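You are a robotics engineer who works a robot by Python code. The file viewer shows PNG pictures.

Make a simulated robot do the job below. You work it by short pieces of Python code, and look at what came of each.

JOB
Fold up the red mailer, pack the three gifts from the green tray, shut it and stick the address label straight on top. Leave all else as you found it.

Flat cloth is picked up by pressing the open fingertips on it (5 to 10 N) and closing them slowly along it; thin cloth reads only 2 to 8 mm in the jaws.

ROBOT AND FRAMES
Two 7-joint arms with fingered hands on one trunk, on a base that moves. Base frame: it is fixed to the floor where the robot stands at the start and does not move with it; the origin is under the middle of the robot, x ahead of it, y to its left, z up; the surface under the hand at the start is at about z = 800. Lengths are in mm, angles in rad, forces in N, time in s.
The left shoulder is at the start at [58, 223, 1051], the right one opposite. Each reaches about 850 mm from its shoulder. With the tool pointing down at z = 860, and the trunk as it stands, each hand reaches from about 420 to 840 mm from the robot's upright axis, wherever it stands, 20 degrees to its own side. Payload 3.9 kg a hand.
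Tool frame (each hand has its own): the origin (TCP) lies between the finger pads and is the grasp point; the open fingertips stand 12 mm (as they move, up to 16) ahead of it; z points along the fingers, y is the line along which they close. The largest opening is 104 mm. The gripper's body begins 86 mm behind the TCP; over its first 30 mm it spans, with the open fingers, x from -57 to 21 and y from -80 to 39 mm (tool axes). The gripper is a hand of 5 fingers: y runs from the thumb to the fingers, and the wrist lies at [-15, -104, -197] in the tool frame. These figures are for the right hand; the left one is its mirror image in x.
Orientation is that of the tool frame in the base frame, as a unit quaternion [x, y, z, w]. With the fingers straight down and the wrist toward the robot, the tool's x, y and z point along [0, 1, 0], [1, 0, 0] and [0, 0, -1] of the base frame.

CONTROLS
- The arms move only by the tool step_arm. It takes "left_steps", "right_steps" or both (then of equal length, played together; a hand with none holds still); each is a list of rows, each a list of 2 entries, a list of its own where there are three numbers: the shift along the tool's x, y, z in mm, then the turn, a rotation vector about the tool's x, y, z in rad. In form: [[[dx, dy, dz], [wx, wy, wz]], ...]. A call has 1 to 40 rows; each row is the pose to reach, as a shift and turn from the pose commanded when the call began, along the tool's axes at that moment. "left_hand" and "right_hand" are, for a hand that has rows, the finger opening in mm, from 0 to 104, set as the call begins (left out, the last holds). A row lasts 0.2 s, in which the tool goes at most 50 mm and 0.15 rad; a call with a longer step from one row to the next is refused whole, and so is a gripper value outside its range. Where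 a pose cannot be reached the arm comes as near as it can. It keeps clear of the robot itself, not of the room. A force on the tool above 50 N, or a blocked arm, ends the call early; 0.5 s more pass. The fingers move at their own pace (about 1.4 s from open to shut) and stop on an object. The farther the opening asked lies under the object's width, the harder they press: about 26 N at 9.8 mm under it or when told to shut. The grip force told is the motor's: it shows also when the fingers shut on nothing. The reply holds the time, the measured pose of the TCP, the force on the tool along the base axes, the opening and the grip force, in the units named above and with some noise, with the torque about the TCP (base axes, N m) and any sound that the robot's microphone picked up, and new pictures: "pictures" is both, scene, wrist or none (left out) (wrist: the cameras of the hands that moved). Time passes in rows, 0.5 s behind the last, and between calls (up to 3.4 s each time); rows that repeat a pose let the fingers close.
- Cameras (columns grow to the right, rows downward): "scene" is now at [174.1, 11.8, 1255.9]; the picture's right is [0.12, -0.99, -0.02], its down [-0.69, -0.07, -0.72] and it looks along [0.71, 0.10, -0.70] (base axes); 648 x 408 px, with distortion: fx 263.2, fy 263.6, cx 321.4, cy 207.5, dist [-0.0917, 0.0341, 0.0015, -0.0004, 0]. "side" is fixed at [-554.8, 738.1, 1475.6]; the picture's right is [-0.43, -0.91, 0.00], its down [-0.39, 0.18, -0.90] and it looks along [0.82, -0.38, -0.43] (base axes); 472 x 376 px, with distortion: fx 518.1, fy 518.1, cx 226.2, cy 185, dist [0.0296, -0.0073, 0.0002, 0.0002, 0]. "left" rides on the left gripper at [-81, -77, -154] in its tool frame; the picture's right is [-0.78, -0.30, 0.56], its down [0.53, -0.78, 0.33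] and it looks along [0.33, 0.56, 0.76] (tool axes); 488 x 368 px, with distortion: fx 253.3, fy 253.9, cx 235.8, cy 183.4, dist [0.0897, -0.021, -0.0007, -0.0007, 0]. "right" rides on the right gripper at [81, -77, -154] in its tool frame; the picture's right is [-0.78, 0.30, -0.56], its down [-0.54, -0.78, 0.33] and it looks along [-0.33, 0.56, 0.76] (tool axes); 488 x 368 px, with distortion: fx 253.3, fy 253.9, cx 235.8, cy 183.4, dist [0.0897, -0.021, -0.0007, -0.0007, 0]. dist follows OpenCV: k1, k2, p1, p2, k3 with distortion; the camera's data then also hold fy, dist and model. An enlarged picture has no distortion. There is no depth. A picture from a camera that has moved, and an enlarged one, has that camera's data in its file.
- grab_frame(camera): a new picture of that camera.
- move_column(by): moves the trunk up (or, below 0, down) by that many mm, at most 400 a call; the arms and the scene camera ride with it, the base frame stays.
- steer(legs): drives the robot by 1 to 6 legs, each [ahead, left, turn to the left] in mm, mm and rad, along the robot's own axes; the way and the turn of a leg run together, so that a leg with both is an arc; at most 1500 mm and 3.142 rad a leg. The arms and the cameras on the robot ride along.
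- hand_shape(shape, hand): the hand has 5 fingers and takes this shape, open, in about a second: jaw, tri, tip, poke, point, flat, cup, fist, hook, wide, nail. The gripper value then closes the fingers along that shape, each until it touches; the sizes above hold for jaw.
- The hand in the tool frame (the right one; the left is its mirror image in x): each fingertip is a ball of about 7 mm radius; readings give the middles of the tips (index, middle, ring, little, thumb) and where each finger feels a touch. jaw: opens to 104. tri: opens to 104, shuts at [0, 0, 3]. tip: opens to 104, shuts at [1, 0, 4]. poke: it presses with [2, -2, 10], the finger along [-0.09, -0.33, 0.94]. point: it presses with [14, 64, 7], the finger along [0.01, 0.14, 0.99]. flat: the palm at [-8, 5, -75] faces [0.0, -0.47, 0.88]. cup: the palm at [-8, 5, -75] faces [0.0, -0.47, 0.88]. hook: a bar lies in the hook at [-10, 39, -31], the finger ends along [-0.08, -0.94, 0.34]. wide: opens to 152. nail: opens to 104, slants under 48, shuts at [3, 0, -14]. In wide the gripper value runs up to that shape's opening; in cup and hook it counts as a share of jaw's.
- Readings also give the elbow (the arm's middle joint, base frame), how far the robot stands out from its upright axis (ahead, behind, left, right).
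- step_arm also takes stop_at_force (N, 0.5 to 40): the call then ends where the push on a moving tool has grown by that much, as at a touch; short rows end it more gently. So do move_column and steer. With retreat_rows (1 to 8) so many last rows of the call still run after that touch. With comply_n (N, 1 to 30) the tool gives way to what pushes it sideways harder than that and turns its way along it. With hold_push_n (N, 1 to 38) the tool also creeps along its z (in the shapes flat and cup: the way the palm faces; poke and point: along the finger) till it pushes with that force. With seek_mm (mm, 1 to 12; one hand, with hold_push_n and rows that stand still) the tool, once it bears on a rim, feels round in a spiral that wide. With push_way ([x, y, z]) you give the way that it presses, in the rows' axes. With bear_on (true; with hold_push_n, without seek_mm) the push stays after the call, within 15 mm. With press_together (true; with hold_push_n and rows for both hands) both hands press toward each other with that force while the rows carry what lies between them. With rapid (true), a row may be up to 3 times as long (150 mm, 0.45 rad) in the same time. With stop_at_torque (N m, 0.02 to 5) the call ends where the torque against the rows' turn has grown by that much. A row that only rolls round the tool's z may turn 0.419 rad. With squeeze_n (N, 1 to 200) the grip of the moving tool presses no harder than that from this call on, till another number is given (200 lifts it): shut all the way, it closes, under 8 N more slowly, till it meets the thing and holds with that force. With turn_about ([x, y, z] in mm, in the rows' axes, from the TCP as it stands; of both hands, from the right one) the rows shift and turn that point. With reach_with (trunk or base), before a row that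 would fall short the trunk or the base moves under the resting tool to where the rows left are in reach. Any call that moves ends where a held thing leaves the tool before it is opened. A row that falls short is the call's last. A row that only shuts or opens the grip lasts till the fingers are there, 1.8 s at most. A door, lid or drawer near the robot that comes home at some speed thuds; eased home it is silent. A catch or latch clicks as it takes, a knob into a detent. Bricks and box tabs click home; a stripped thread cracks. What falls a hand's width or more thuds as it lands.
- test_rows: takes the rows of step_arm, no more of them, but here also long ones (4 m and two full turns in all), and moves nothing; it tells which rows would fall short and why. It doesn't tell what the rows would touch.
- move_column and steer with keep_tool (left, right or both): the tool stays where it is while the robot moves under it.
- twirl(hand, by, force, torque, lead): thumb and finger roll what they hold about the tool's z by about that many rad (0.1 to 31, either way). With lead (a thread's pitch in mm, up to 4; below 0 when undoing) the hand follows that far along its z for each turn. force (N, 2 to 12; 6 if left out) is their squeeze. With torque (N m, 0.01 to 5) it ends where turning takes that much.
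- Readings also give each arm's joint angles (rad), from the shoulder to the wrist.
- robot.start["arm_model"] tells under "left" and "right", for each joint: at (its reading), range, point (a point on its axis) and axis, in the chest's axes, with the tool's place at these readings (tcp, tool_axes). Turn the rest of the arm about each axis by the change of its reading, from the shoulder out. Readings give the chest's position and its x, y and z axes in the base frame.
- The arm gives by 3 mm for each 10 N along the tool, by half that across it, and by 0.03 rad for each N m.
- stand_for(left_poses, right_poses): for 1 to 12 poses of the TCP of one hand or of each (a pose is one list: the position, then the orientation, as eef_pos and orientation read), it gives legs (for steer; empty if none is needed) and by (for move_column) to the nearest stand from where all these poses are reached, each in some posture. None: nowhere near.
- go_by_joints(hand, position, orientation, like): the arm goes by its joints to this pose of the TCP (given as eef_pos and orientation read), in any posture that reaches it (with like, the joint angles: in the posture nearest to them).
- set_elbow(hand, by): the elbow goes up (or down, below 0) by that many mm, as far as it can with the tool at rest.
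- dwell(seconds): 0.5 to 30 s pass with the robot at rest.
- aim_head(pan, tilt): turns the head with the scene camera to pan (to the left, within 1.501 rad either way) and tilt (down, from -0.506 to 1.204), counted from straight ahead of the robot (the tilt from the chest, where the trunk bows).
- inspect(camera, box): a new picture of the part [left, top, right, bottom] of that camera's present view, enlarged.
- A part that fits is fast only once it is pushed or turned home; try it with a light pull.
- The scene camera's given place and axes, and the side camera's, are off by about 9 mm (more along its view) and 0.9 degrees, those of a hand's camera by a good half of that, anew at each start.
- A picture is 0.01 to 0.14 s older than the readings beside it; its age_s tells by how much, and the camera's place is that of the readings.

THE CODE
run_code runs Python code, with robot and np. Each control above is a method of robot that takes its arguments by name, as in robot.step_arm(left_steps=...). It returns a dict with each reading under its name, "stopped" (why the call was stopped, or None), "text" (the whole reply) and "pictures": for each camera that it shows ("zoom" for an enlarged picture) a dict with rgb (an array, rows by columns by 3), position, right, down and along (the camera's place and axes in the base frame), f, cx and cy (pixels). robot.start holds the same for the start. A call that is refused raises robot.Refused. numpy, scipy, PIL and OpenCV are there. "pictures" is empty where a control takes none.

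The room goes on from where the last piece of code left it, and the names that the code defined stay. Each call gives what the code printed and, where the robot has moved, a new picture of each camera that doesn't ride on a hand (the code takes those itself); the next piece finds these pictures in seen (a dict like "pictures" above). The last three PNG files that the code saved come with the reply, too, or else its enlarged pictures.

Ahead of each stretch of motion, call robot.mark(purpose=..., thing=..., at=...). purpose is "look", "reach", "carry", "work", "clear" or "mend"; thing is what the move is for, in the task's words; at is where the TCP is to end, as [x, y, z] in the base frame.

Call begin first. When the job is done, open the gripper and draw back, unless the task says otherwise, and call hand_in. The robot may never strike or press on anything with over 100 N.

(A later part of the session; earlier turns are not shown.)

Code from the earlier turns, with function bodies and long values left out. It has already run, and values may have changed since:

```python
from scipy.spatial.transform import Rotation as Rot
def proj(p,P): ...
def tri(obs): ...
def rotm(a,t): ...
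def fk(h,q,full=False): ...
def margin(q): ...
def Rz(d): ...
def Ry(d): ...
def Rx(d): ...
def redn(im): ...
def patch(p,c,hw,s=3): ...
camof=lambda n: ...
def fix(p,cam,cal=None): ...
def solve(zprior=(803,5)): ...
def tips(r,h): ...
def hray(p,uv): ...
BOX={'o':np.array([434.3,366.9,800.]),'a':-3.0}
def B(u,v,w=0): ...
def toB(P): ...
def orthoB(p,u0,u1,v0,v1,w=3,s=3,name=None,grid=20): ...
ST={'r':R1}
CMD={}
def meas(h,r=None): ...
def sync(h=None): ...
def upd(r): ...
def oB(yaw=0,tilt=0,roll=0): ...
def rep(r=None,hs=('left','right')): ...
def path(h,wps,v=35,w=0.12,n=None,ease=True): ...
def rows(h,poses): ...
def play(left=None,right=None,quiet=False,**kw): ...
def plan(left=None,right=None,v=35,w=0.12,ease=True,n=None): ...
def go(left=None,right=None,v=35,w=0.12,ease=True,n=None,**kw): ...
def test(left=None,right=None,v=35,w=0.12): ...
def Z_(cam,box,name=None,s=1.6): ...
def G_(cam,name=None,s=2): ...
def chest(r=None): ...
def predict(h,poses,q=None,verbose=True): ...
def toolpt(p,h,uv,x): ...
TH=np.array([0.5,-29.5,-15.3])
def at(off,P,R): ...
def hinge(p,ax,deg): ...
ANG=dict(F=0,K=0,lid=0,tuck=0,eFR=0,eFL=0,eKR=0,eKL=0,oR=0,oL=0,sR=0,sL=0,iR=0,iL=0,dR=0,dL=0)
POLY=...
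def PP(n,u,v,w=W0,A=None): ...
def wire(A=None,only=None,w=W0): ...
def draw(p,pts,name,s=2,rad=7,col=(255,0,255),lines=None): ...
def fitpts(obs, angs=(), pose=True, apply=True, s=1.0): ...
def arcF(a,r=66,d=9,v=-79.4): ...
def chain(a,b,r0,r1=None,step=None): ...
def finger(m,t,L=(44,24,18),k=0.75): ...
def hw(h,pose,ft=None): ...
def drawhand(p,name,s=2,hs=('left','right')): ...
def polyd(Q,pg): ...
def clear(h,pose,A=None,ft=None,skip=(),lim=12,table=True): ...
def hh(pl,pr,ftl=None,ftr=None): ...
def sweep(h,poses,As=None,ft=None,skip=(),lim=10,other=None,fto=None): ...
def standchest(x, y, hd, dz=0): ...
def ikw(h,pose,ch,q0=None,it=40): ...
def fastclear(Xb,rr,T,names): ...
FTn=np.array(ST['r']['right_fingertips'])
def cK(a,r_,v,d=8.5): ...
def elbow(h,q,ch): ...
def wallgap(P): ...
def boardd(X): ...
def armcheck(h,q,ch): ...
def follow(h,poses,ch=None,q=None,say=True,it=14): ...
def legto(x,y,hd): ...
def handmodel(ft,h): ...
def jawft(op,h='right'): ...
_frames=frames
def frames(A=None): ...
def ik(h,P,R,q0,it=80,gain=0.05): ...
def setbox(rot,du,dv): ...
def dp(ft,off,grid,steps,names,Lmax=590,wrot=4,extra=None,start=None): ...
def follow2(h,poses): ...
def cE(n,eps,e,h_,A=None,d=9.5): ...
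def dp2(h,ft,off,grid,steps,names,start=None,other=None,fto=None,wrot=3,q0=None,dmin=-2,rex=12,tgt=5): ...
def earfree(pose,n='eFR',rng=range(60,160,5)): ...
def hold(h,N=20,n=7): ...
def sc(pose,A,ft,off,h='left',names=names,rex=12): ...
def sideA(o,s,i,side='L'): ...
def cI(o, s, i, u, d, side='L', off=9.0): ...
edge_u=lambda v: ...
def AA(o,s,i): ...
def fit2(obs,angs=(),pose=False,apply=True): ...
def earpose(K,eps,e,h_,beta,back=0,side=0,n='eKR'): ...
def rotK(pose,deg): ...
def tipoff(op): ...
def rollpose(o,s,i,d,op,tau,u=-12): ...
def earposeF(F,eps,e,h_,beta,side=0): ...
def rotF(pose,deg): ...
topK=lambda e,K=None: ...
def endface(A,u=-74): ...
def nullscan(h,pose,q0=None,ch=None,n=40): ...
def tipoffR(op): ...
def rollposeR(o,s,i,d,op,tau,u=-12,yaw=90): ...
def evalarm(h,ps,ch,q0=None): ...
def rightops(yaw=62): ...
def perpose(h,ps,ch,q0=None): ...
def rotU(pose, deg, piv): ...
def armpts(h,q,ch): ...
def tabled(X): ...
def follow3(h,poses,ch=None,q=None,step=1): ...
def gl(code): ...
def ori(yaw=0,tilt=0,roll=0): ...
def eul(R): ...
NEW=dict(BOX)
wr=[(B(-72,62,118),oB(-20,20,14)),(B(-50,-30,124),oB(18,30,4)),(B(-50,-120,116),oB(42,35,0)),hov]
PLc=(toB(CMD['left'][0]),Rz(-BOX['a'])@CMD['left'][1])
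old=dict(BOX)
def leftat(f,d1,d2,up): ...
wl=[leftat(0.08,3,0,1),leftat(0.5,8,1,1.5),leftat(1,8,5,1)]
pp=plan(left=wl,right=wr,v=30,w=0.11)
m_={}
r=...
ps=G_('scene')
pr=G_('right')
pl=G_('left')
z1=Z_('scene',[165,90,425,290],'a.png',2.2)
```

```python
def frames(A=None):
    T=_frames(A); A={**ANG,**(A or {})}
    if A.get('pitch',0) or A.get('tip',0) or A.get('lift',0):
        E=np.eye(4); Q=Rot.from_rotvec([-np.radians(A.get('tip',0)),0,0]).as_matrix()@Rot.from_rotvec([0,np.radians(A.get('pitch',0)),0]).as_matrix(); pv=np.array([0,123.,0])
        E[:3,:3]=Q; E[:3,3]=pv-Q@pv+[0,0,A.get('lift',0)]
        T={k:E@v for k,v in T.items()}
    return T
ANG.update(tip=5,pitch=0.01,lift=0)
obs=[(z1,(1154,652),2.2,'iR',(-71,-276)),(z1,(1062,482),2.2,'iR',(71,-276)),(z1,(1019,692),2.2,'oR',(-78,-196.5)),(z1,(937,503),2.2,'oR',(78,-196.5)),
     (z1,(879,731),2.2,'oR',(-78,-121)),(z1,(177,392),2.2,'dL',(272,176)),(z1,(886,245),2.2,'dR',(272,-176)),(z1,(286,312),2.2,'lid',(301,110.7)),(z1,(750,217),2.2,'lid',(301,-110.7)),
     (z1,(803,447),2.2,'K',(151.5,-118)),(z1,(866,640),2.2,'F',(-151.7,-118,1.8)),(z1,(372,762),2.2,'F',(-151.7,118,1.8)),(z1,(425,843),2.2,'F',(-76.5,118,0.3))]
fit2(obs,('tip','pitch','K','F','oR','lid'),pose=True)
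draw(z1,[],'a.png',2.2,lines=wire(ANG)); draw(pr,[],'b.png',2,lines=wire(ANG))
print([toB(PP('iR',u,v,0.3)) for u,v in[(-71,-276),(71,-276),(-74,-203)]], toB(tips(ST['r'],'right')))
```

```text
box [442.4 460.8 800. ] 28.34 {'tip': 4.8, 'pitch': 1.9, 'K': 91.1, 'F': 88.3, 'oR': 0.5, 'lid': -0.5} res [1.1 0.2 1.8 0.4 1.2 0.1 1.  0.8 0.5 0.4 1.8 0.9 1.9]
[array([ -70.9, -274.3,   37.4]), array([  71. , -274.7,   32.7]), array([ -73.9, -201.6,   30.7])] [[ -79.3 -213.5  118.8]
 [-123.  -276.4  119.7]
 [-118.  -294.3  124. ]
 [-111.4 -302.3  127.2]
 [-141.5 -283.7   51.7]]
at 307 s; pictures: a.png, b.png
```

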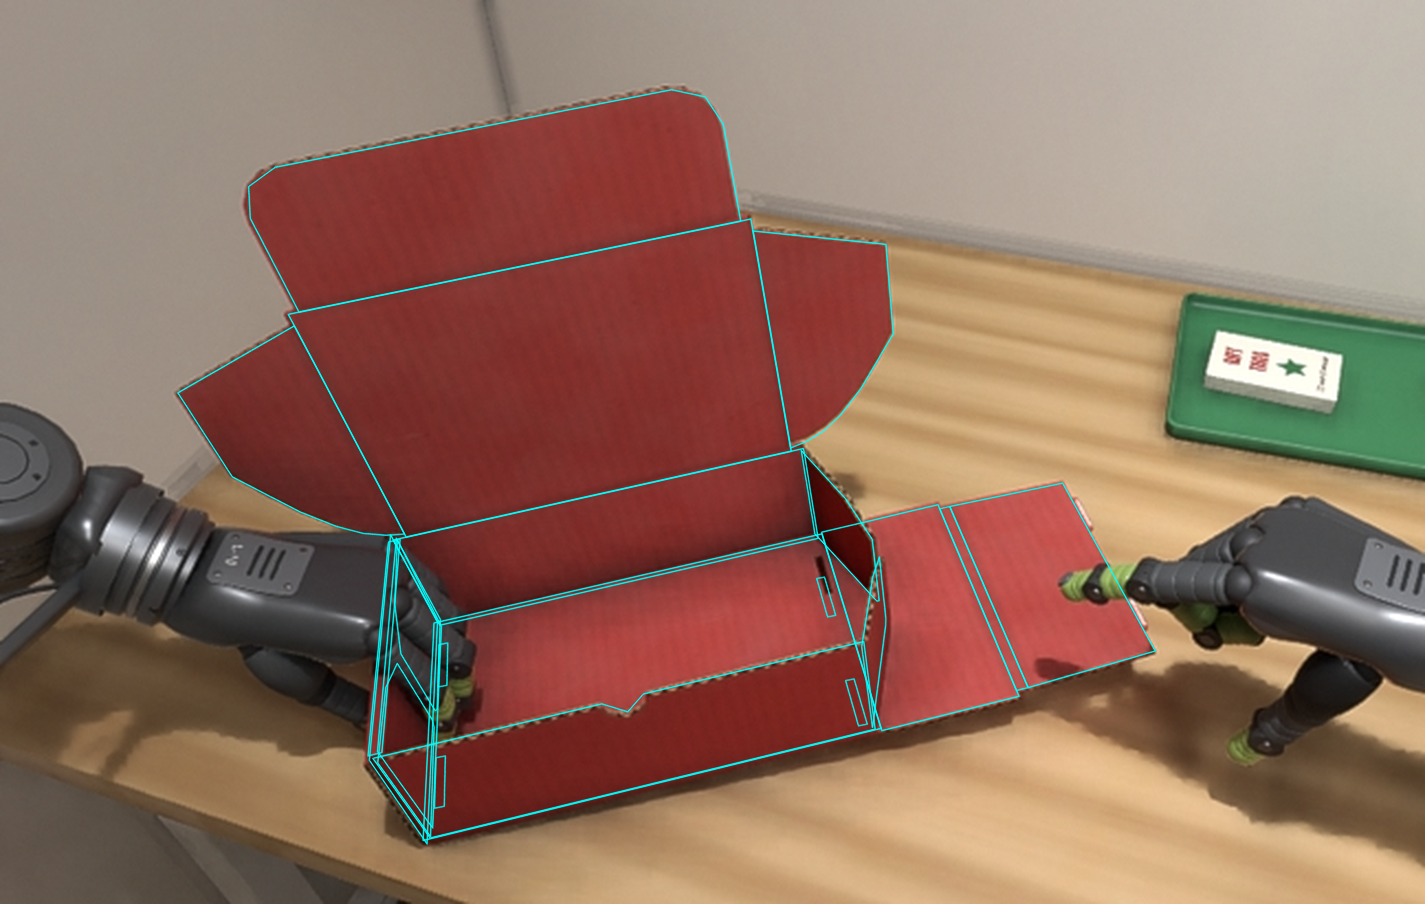

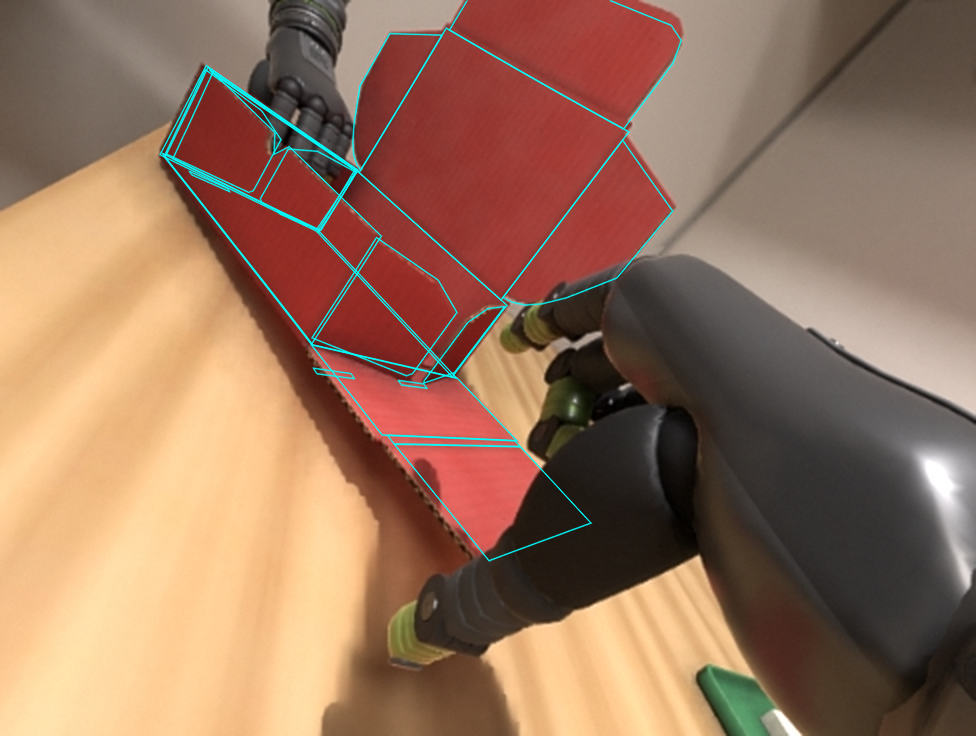

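```python
q=follow3('right',rightops())
ins=[at(TH,B(-106,-284,30),oB(50,36,0)),at(TH,B(-88,-278,16),oB(54,36,0)),at(TH,B(-45,-258,13),oB(60,36,0))]
pl_=plan(right=ins,v=22)['right']; print(len(pl_)); sweep('right',pl_[3:],ft=FTn,lim=14); follow3('right',pl_)
flat=dict(tip=0,pitch=0)
for v_,op,t_ in[(100,86,-2),(104,86,-2),(96,86,0),(92,90,0),(100,96,0),(100,86,4)]:
    ft=jawft(op,'left'); p=(B(-8,v_,14),oB(-92,t_,0)); X=toB(ft@p[1].T+p[0])
    print(v_,op,t_,{k:round(float(x),1) for k,x in clear('left',p,flat,ft,lim=7).items() if 'T/' not in k},X[[0,1,4]].round().tolist())
```

```text
right 0.89/17/65 1.07/25/63 1.02/50/154 0.97/69/196 0.93/76/222 0.90/86/224 0.82/86/184 0.74/110/187 0.63/57/139 0.55/65/124 0.82/77/133 0.79/91/161 0.70/130/199 0.67/127/186 elbow [ 402.2   10.4 1121.4]
7
right {'mid/iR': (0.4, 1), 'ring/iR': (0.9, 2), 'th/table': (3.0, 3), 'thT/table': (5.2, 3), 'idxT/iR': (5.5, 1), 'midT/iR': (7.8, 2), 'lit/iR': (8.6, 3), 'th/iR': (9.9, 3), 'idx/iR': (10.4, 1), 'ringT/iR': (12.6, 3), 'idxT/sR': (14.0, 3)} hands 
right 0.61/49/116 0.67/39/100 0.75/29/85 0.86/22/69 0.96/20/65 1.04/22/64 1.06/26/64 elbow [ 339.7 -161.9 1020.1]
100 86 -2 {'ring/base': 5.8, 'idx/base': 2.8, 'mid/base': 2.5, 'th/oL': 6.3, 'th/sL': 7.0, 'idx/table': 5.8, 'mid/table': 5.5} [[-16.0, 51.0, 8.0], [1.0, 50.0, 7.0], [-6.0, 151.0, 12.0]]
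104 86 -2 {'ring/base': 5.8, 'idx/base': 2.8, 'mid/base': 2.5, 'idx/table': 5.8, 'mid/table': 5.5} [[-16.0, 55.0, 8.0], [1.0, 54.0, 7.0], [-6.0, 155.0, 12.0]]
96 86 0 {'idx/base': 4.5, 'mid/base': 4.2, 'th/oL': 4.3, 'th/sL': 5.1} [[-16.0, 47.0, 9.0], [1.0, 46.0, 9.0], [-6.0, 147.0, 11.0]]
92 90 0 {'idx/base': 4.9, 'mid/base': 4.5, 'th/oL': 1.2, 'th/sL': 1.7, 'th/iL': 6.9} [[-16.0, 41.0, 10.0], [1.0, 40.0, 9.0], [-6.0, 145.0, 11.0]]
100 96 0 {'idx/base': 5.4, 'mid/base': 5.0} [[-16.0, 46.0, 10.0], [1.0, 45.0, 10.0], [-6.0, 156.0, 12.0]]
100 86 4 {'th/table': 4.9} [[-16.0, 51.0, 13.0], [1.0, 49.0, 13.0], [-6.0, 150.0, 7.0]]
at 307 s; pictures: none, as the robot has not moved
```

```python
for yw in(40,46,52):
    ins=[at(TH,B(-108,-282,34),oB(yw-2,36,0)),at(TH,B(-90,-274,21),oB(yw,36,0)),at(TH,B(-45,-256,19),oB(yw+3,36,0))]
    pl_=plan(right=ins,v=22)['right']; print(yw,len(pl_)); sweep('right',pl_[3:],ft=FTn,lim=14); q=follow3('right',pl_)
    key=[(8,2,2,55,36,yw+4),(28,7,8,59,37,yw+12),(48,8,9,57,34,yw+22),(66,9,10,56,31,78),(86,10,12,55,31,85),(89,22,38,54,37,88),(90,45,43,55,26,88)]
    sv=dict(ANG); ANG.update(tip=0,pitch=0)
    ps_=[at(TH,cI(o,s,i,-36,d,'R'),oB(y_,t_,0)) for o,s,i,d,t_,y_ in key]
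    As=[{**sideA(o,s,i,'R'),'eFR':70 if o<50 else 88,'eKR':70 if o<50 else 88} for o,s,i,*_ in key]
    sweep('right',ps_,As,ft=FTn,lim=8,skip=('thT',)); follow3('right',ps_,q=q)
    ANG.update(sv)
```

```text
40 7
right {'th/iR': (-0.3, 3), 'mid/iR': (5.8, 1), 'ring/iR': (6.4, 2), 'thT/iR': (8.3, 3), 'th/table': (9.0, 3), 'idxT/iR': (10.9, 1), 'thT/table': (11.2, 3), 'midT/iR': (13.5, 1)} hands 
right 0.57/55/116 0.60/51/102 0.62/48/87 0.70/42/73 0.76/39/71 0.82/39/70 0.89/38/70 elbow [ 324.  -186.1 1021.6]
right {'th/iR': (-1.9, 0), 'th/table': (6.1, 0), 'ring/iR': (7.8, 3)} hands 
right 0.94/35/67 0.91/48/123 0.85/71/168 0.83/76/197 0.84/84/204 0.84/83/167 0.76/109/171 elbow [ 401.3   -4.2 1099.7]
46 7
right {'th/iR': (1.6, 3), 'mid/iR': (6.0, 1), 'ring/iR': (6.6, 2), 'thT/iR': (8.3, 3), 'th/table': (9.0, 3), 'idxT/iR': (11.1, 1), 'thT/table': (11.2, 3), 'midT/iR': (13.4, 1)} hands 
right 0.59/52/116 0.63/46/101 0.68/39/87 0.76/34/73 0.83/32/71 0.89/33/70 0.96/33/70 elbow [ 329.1 -179.9 1023. ]
right {'th/iR': (-0.2, 0), 'th/table': (6.1, 0), 'ring/iR': (7.4, 2)} hands 
right 1.02/31/67 0.99/44/123 0.91/67/168 0.88/73/197 0.88/80/204 0.84/81/167 0.76/106/171 elbow [ 400.7   -5.7 1093.3]
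52 7
right {'th/iR': (3.4, 3), 'mid/iR': (6.2, 1), 'ring/iR': (6.8, 1), 'thT/iR': (8.3, 3), 'th/table': (9.0, 3), 'thT/table': (11.2, 3), 'idxT/iR': (11.3, 1), 'midT/iR': (13.5, 1)} hands 
right 0.61/49/115 0.67/40/101 0.74/30/86 0.83/26/73 0.90/26/71 0.97/27/70 1.04/29/70 elbow [ 335.1 -171.5 1023.7]
right {'th/iR': (0.8, 0), 'th/table': (6.1, 0), 'ring/iR': (7.2, 2)} hands 
right 1.06/29/67 1.02/42/123 0.95/63/168 0.91/71/197 0.91/79/204 0.84/79/167 0.76/104/171 elbow [ 400.3   -6.5 1089.4]
at 307 s; pictures: none, as the robot has not moved
```

```python
yw=44
ins=[at(TH,B(-108,-282,34),oB(yw-2,36,0)),at(TH,B(-90,-274,21),oB(yw,36,0)),at(TH,B(-48,-255,17),oB(yw+3,36,0))]
pr_=plan(right=ins,n=9)['right']
cur=dict(BOX); BOX.update(NEW); Ldown=(B(*PLc[0])+[0,0,0.5],Rz(BOX['a']+2)@PLc[1]); BOX.update(cur)
pl2=[CMD['left']]*8+path('left',[Ldown],n=6); pr_=pr_+[pr_[-1]]*5
robot.mark(purpose='reach',thing='right side panel of the red mailer',at=pr_[-1][0].tolist())
r=play(left=pl2,right=pr_,right_hand=44)
ANG.update(tip=0,pitch=0,oR=8)
z1=Z_('scene',[165,90,425,290]); draw(z1,[],'a.png',2.2,lines=wire(ANG))
pr=G_('right'); draw(pr,[],'b.png',2,lines=wire(ANG))
```

```text
left tcpB [ -9.2 120.8  17. ] F [-0.3  1.1 -0.5] w 6.6 g 18.4 elbB [-216.   413.7  225.7] marg 0.79
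right tcpB [ -26.2 -232.    21.4] F [-0.8 -1.1 -1.1] w 44.4 g 0.1 elbB [-411.1 -512.3  221.9] marg 0.91
  > left_touch: [[-6.2, 6.3, 3.5], [10.3, 3.7, 3.4], [26.8, 0.5, 0.0], -, [0.9, -3.6, 2.5]]
  > right_touch: [-, -, -, -, [2.1, -40.5, -37.6]]
  > left joints allow a turn about the tool's z of: [5.236, -0.698]
  > right joints allow a turn about the tool's z of: [3.316, -4.712]
at 310 s; pictures: scene, side, a.png, b.png
```

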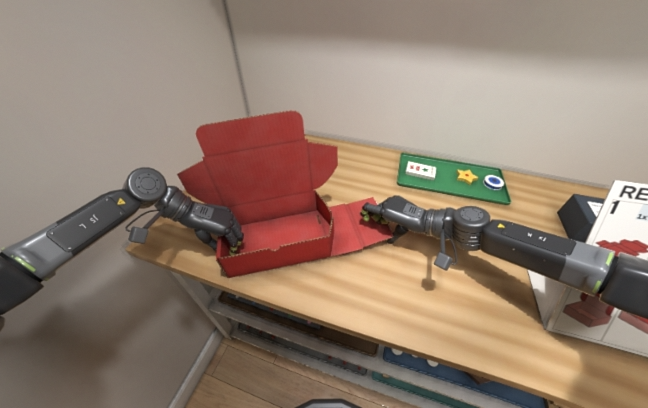

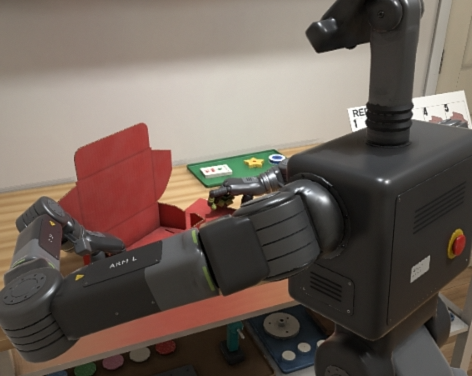

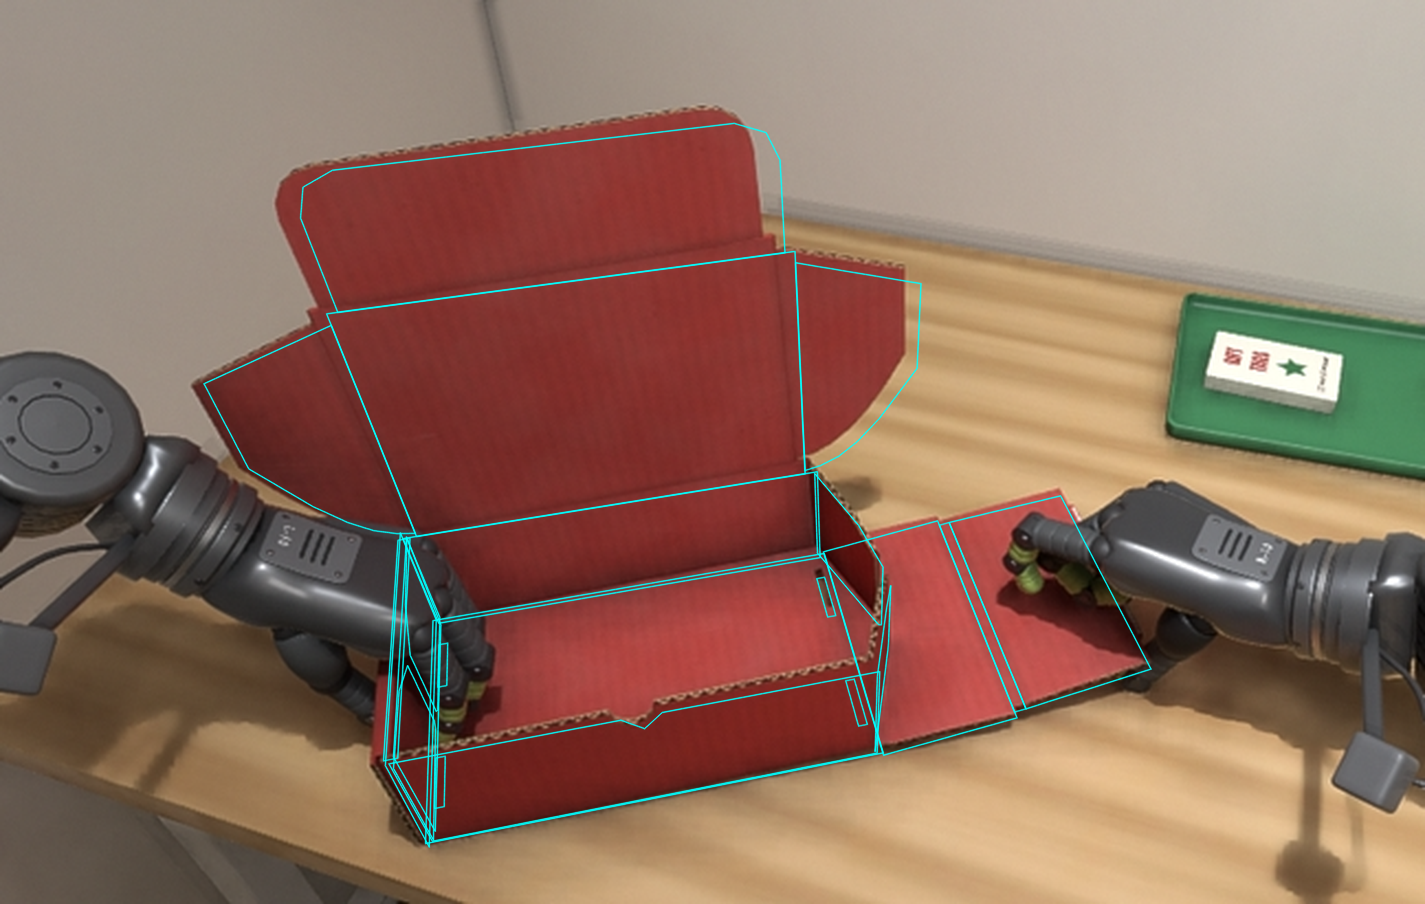

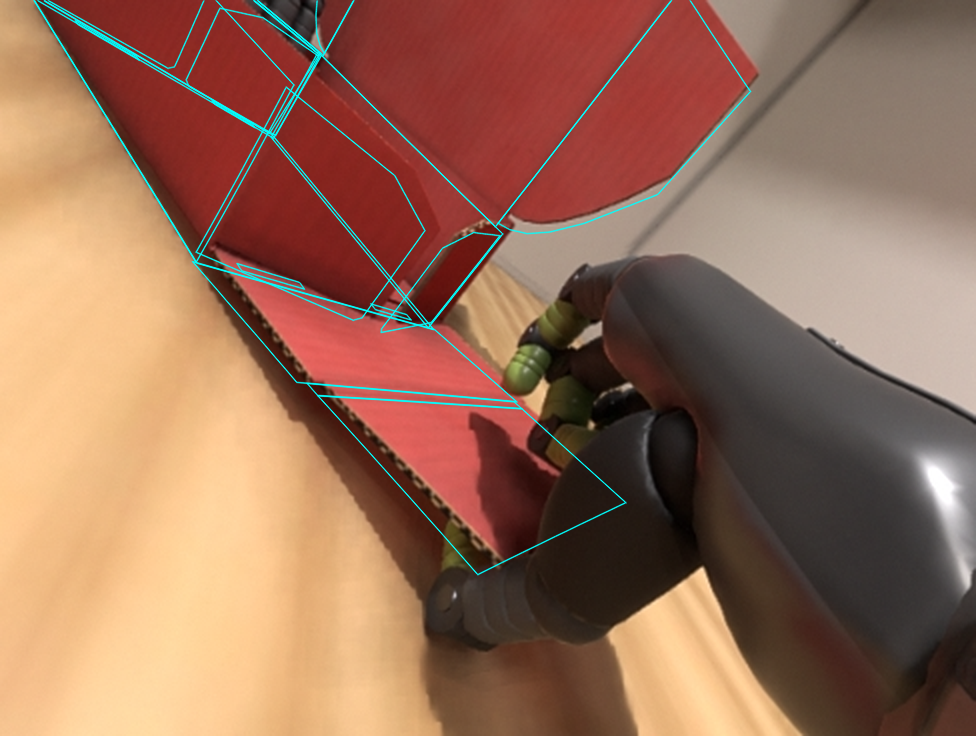

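```python
robot.mark(purpose='work',thing='red mailer (hold its floor down)',at=B(-10,100,14).tolist())
r=go(left=[(B(-10,117,23),oB(-95,2,0)),(B(-10,101,21),oB(-92,-2,0))],n=7,left_hand=86,squeeze_n=200)
r=hold('left',20,n=7)
print(toB(tips(r,'left')))
z1=Z_('scene',[165,90,425,290]); draw(z1,[],'a.png',2.2,lines=wire(ANG))
pr=G_('right'); draw(pr,[],'b.png',2,lines=wire(ANG))
```

```text
left tcpB [-8.5 99.2 23.9] F [ 0.4  0.1 -0.4] w 87.3 g 0.0 elbB [-208.6  411.5  232.9] marg 0.73
  > left joints allow a turn about the tool's z of: [5.585, -0.524]
left tcpB [-6.8 98.5 12.6] F [-1.5  5.  18.9] w 85.4 g 0.1 elbB [-213.4  407.7  226.4] marg 0.78
  > left_touch: [-, [7.2, 49.1, 11.2], -, -, [-9.1, -26.5, -62.3]]
  > right_touch: [-, -, -, -, [1.9, -25.6, -19.7]]
  > left joints allow a turn about the tool's z of: [5.585, -0.524]
[[-14.3  49.1   8.4]
 [  2.   49.2   9.6]
 [ 18.6  46.1  13.2]
 [ 33.5  50.9  26.9]
 [ -6.  149.9  10.2]]
at 314 s; pictures: scene, side, a.png, b.png
```

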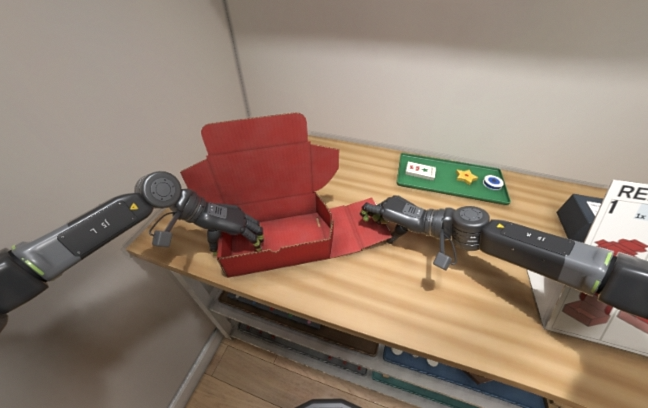

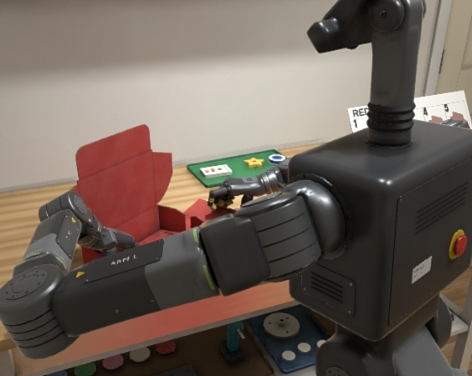

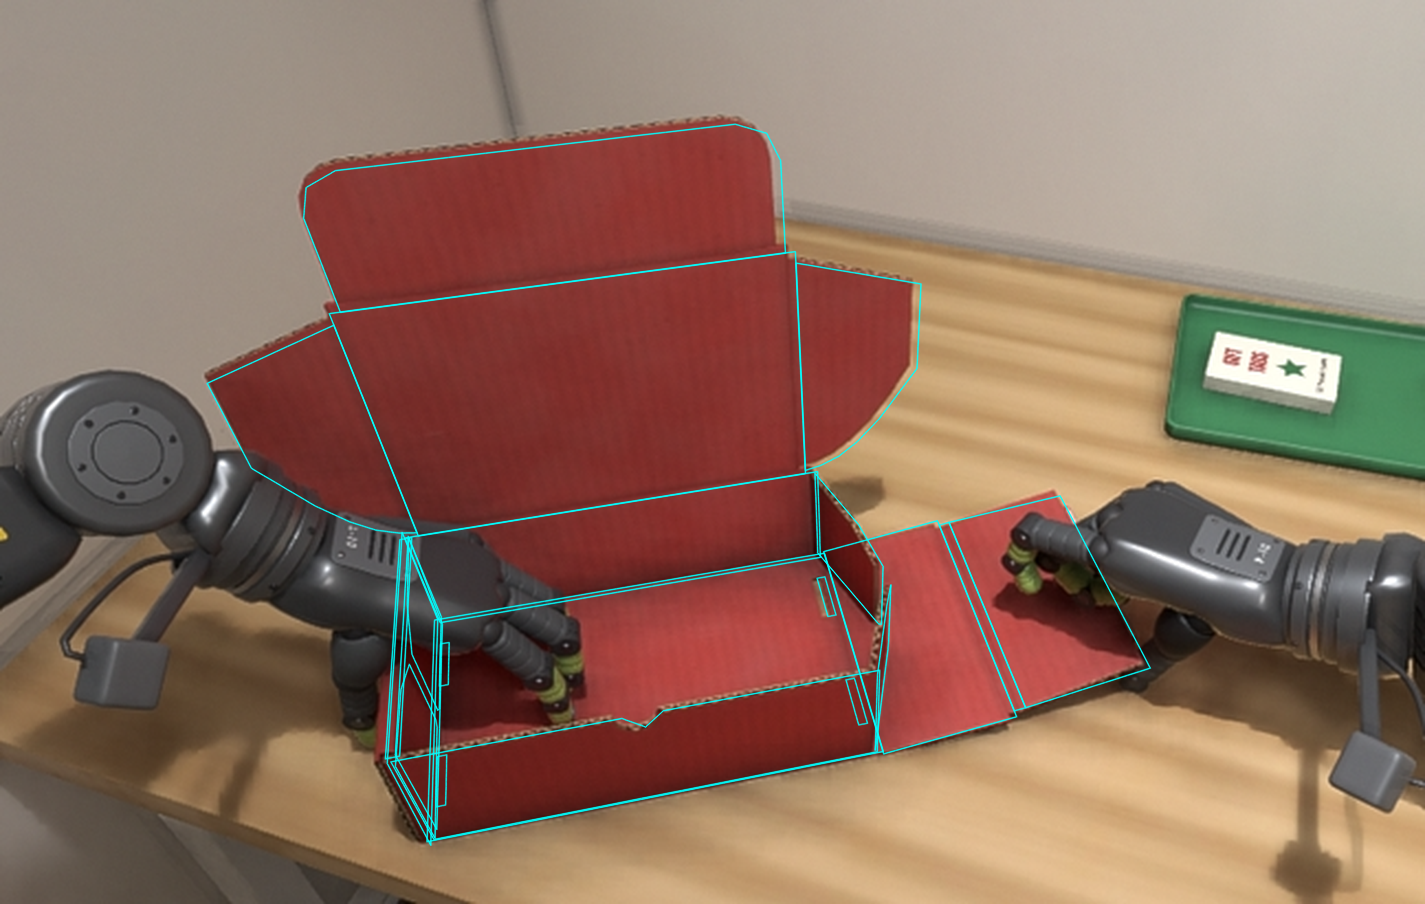

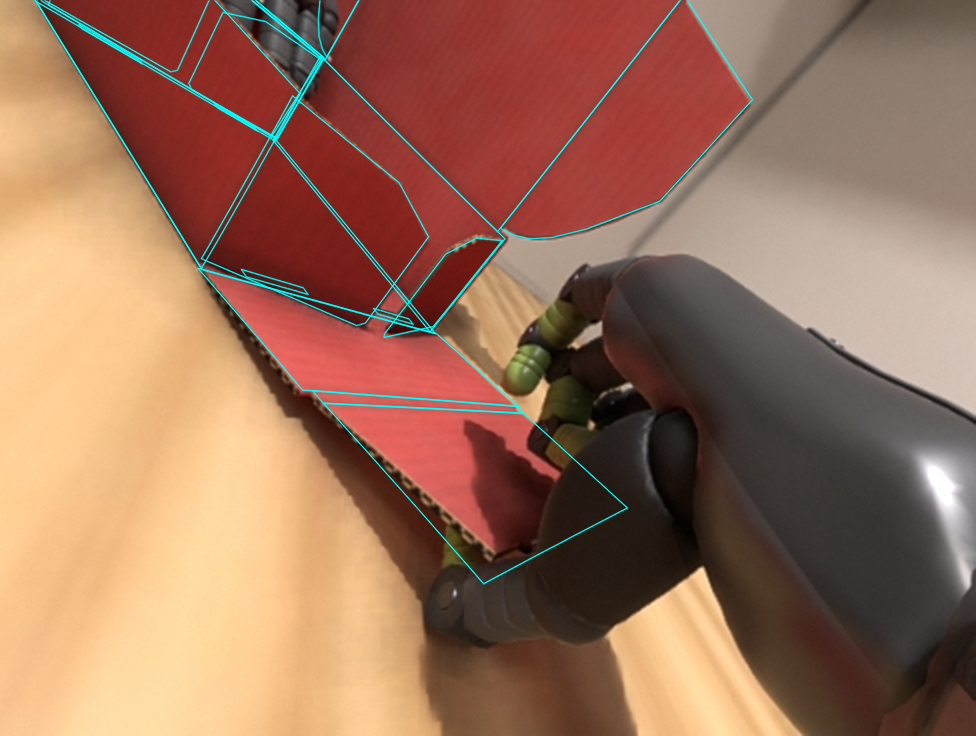

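```python
r=ST['r']; print('M',np.array(r['left_moment'])@Rz(BOX['a']))
obs=[(z1,(1143,661),2.2,'iR',(-71,-276)),(z1,(1055,491),2.2,'iR',(71,-276)),(z1,(1008,720),2.2,'oR',(-78,-196.5)),(z1,(934,522),2.2,'oR',(78,-196.5)),
     (z1,(878,750),2.2,'oR',(-78,-121)),(z1,(204,378),2.2,'dL',(272,176)),(z1,(913,281),2.2,'dR',(272,-176)),(z1,(324,305),2.2,'lid',(301,110.7)),(z1,(788,245),2.2,'lid',(301,-110.7)),
     (z1,(812,470),2.2,'K',(151.5,-118)),(z1,(872,668),2.2,'F',(-151.7,-118,1.8)),(z1,(378,760),2.2,'F',(-151.7,118,1.8)),(z1,(426,843),2.2,'F',(-76.5,118,0.3)),
     (pr,(492,556),2,'iR',(-71,-276)),(pr,(303,392),2,'oR',(-78,-196.5)),(pr,(751,99),2,'dR',(272,-176)),(pr,(203,267),2,'oR',(-78,-121))]
ANG['iR']=3
fit2(obs,('K','F','oR','iR','lid','tip'),pose=True)
draw(z1,[],'a.png',2.2,lines=wire(ANG))
print(toB(tips(r,'right')))
```

```text
M [-0.8 -0.1 -0.1]
box [443.3 464.1 800. ] 28.13 {'K': 92.1, 'F': 88.6, 'oR': 5.2, 'iR': 9.2, 'lid': -3.2, 'tip': 0.1} res [0.3 1.3 1.8 0.6 0.6 0.8 1.1 0.8 0.4 0.3 0.5 2.5 1.6 1.2 1.7 1.  1.5]
[[ -17.7 -221.2   50.1]
 [ -42.6 -262.    58.3]
 [ -35.8 -276.7   63.1]
 [ -29.9 -287.6   67.4]
 [ -51.6 -256.5   16.8]]
at 314 s; pictures: a.png
```

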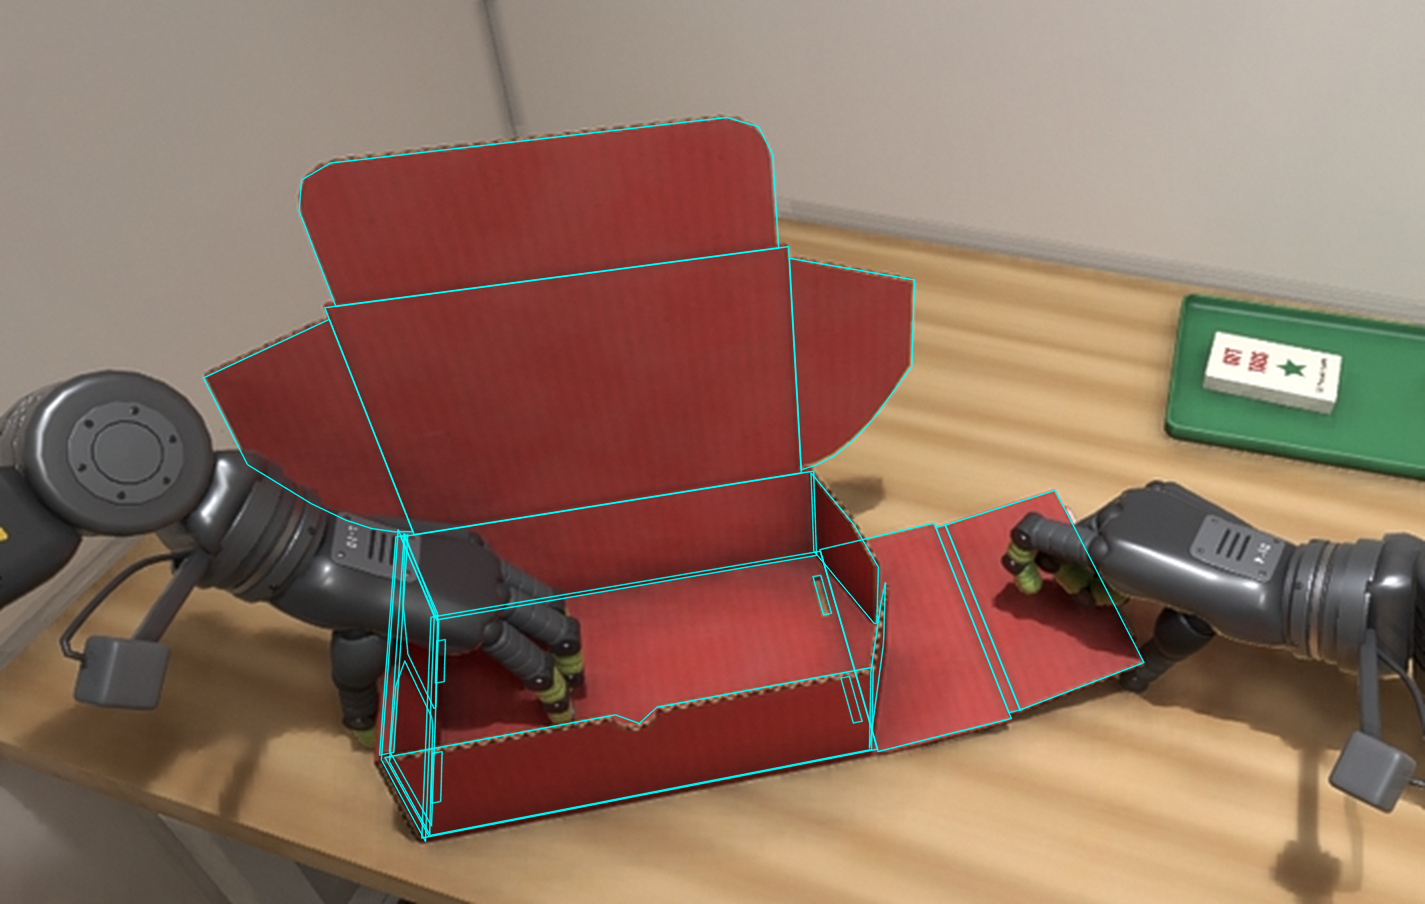

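```python
ANG.update(tip=0,pitch=0,K=90,lid=-1,F=88.5)
key=[(14,6,7,58,37,52,-50),(28,7,8,58,37,58,-48),(48,8,9,57,34,68,-45),(66,9,10,56,31,78,-42),(86,10,12,55,31,85,-40)]
ps_=[at(TH,cI(o,s,i,u,d,'R'),oB(y_,t_,0)) for o,s,i,d,t_,y_,u in key]
pl_=plan(right=ps_,v=17,w=0.1)['right']; print(len(pl_)); follow3('right',pl_,step=2)
As=[{**sideA(o,s,i,'R'),'eFR':70 if o<50 else 88,'eKR':70 if o<50 else 88} for o,s,i,*_ in key]
sweep('right',ps_,As,ft=FTn,lim=10,skip=('thT',),other=meas('left'))
robot.mark(purpose='work',thing='right side wall of the red mailer',at=pl_[-1][0].tolist())
r=play(right=pl_); rep(r,['left'])
ANG.update(oR=86,sR=10,iR=12,eFR=88,eKR=88)
z1=Z_('scene',[165,90,425,290]); draw(z1,[],'a.png',2.2,lines=wire(ANG))
pr=G_('right'); draw(pr,[],'b.png',2,lines=wire(ANG,['oR','sR','iR']))
```

```text
15
right 0.93/35/78 0.94/37/99 0.94/45/125 0.97/59/155 0.95/69/180 0.93/71/197 0.93/72/202 0.93/77/204 elbow [ 395.3  -60.8 1096. ]
right {'th/iR': (2.1, 0), 'ring/iR': (7.4, 2), 'mid/iR': (8.2, 3)} hands (133, 'palm', 'idx', 4)
right tcpB [-38.6 -85.5 139.2] F [ 0.8 -0.4  0.8] w 44.3 g 0.1 elbB [-287.3 -442.7  299.3] marg 0.93
  > left_touch: [-, [8.8, 53.2, 11.4], -, -, -]
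  > right joints allow a turn about the tool's z of: [1.396, -5.236]
left tcpB [-9.8 95.8 15.2] F [-1.4  3.7 19.3] w 87.9 g 0.1 elbB [-217.7  407.7  227. ] marg 0.79
  > left_touch: [-, [8.8, 53.2, 11.4], -, -, -]
  > right joints allow a turn about the tool's z of: [1.396, -5.236]
at 318 s; pictures: scene, side, a.png, b.png
```

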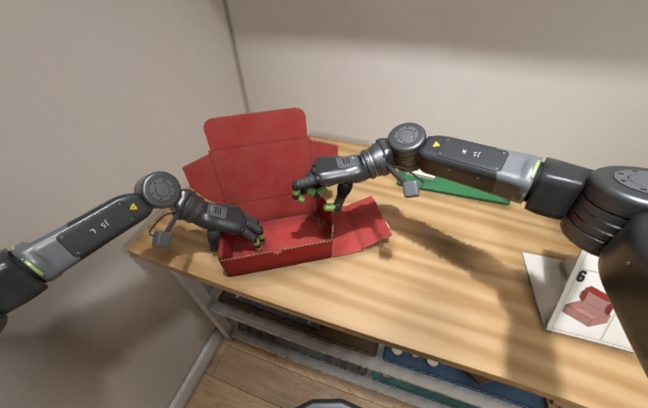

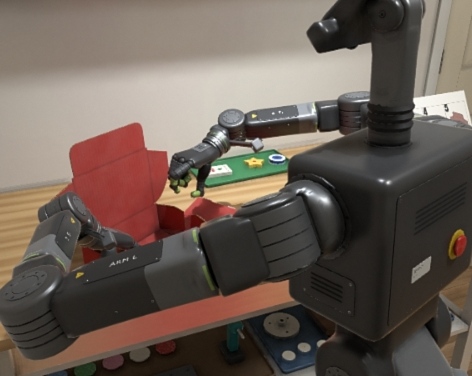

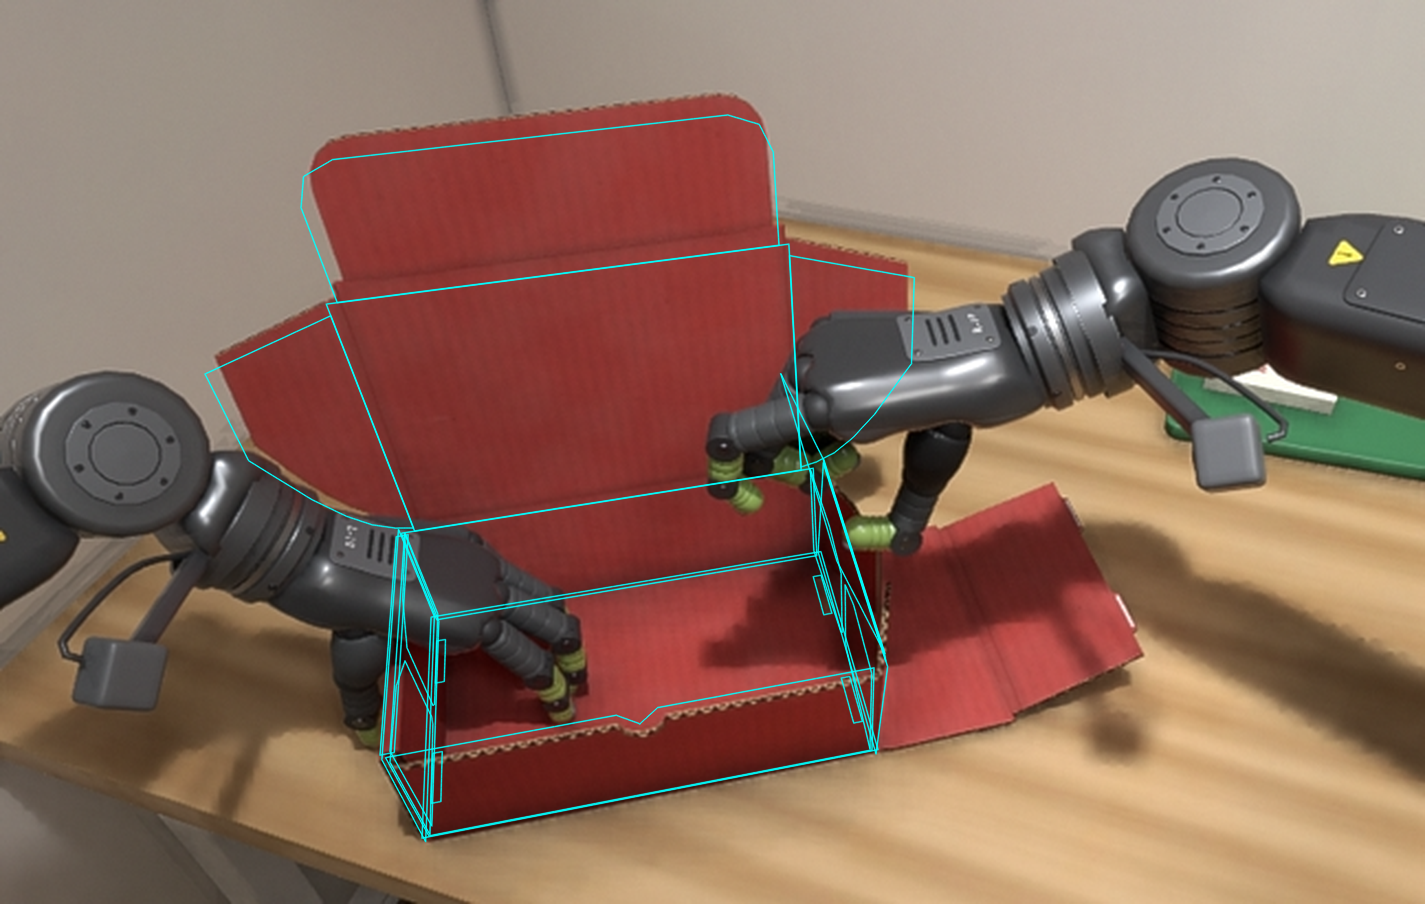

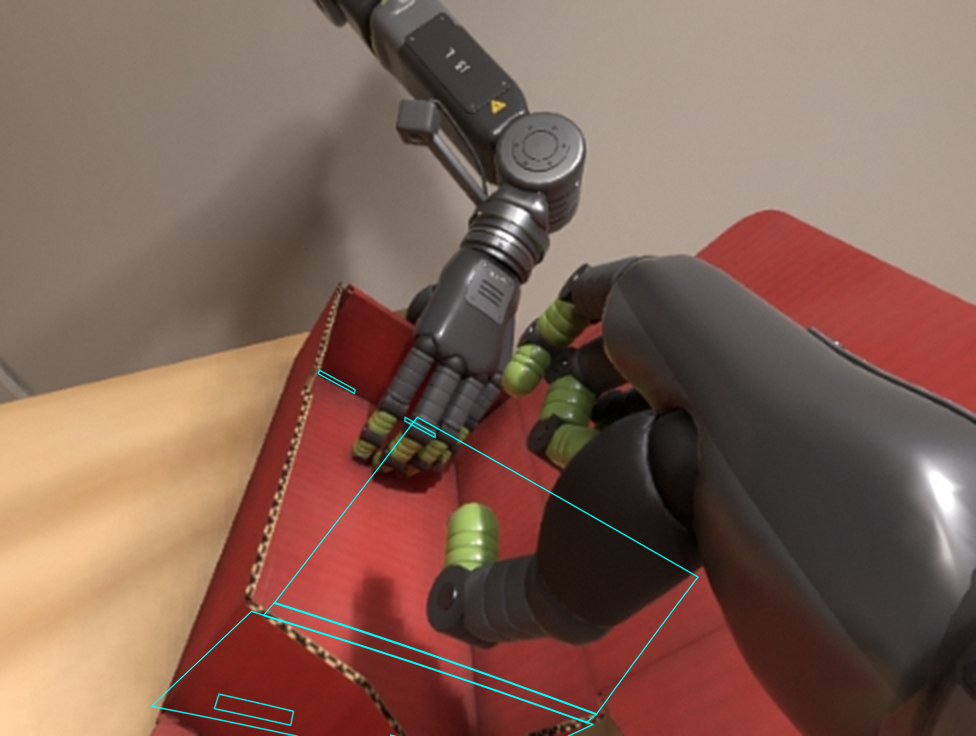

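```python
ANG.update(oR=7,sR=8,iR=8,eFR=70,eKR=70)
z2=Z_('scene',[270,170,400,272],'a.png',2.2)
z3=Z_('right',[100,130,260,250],'b.png',2.5)
z4=Z_('left',[150,0,400,260],'c.png',2.5)
```

```text
at 318 s; pictures: a.png, b.png, c.png
```

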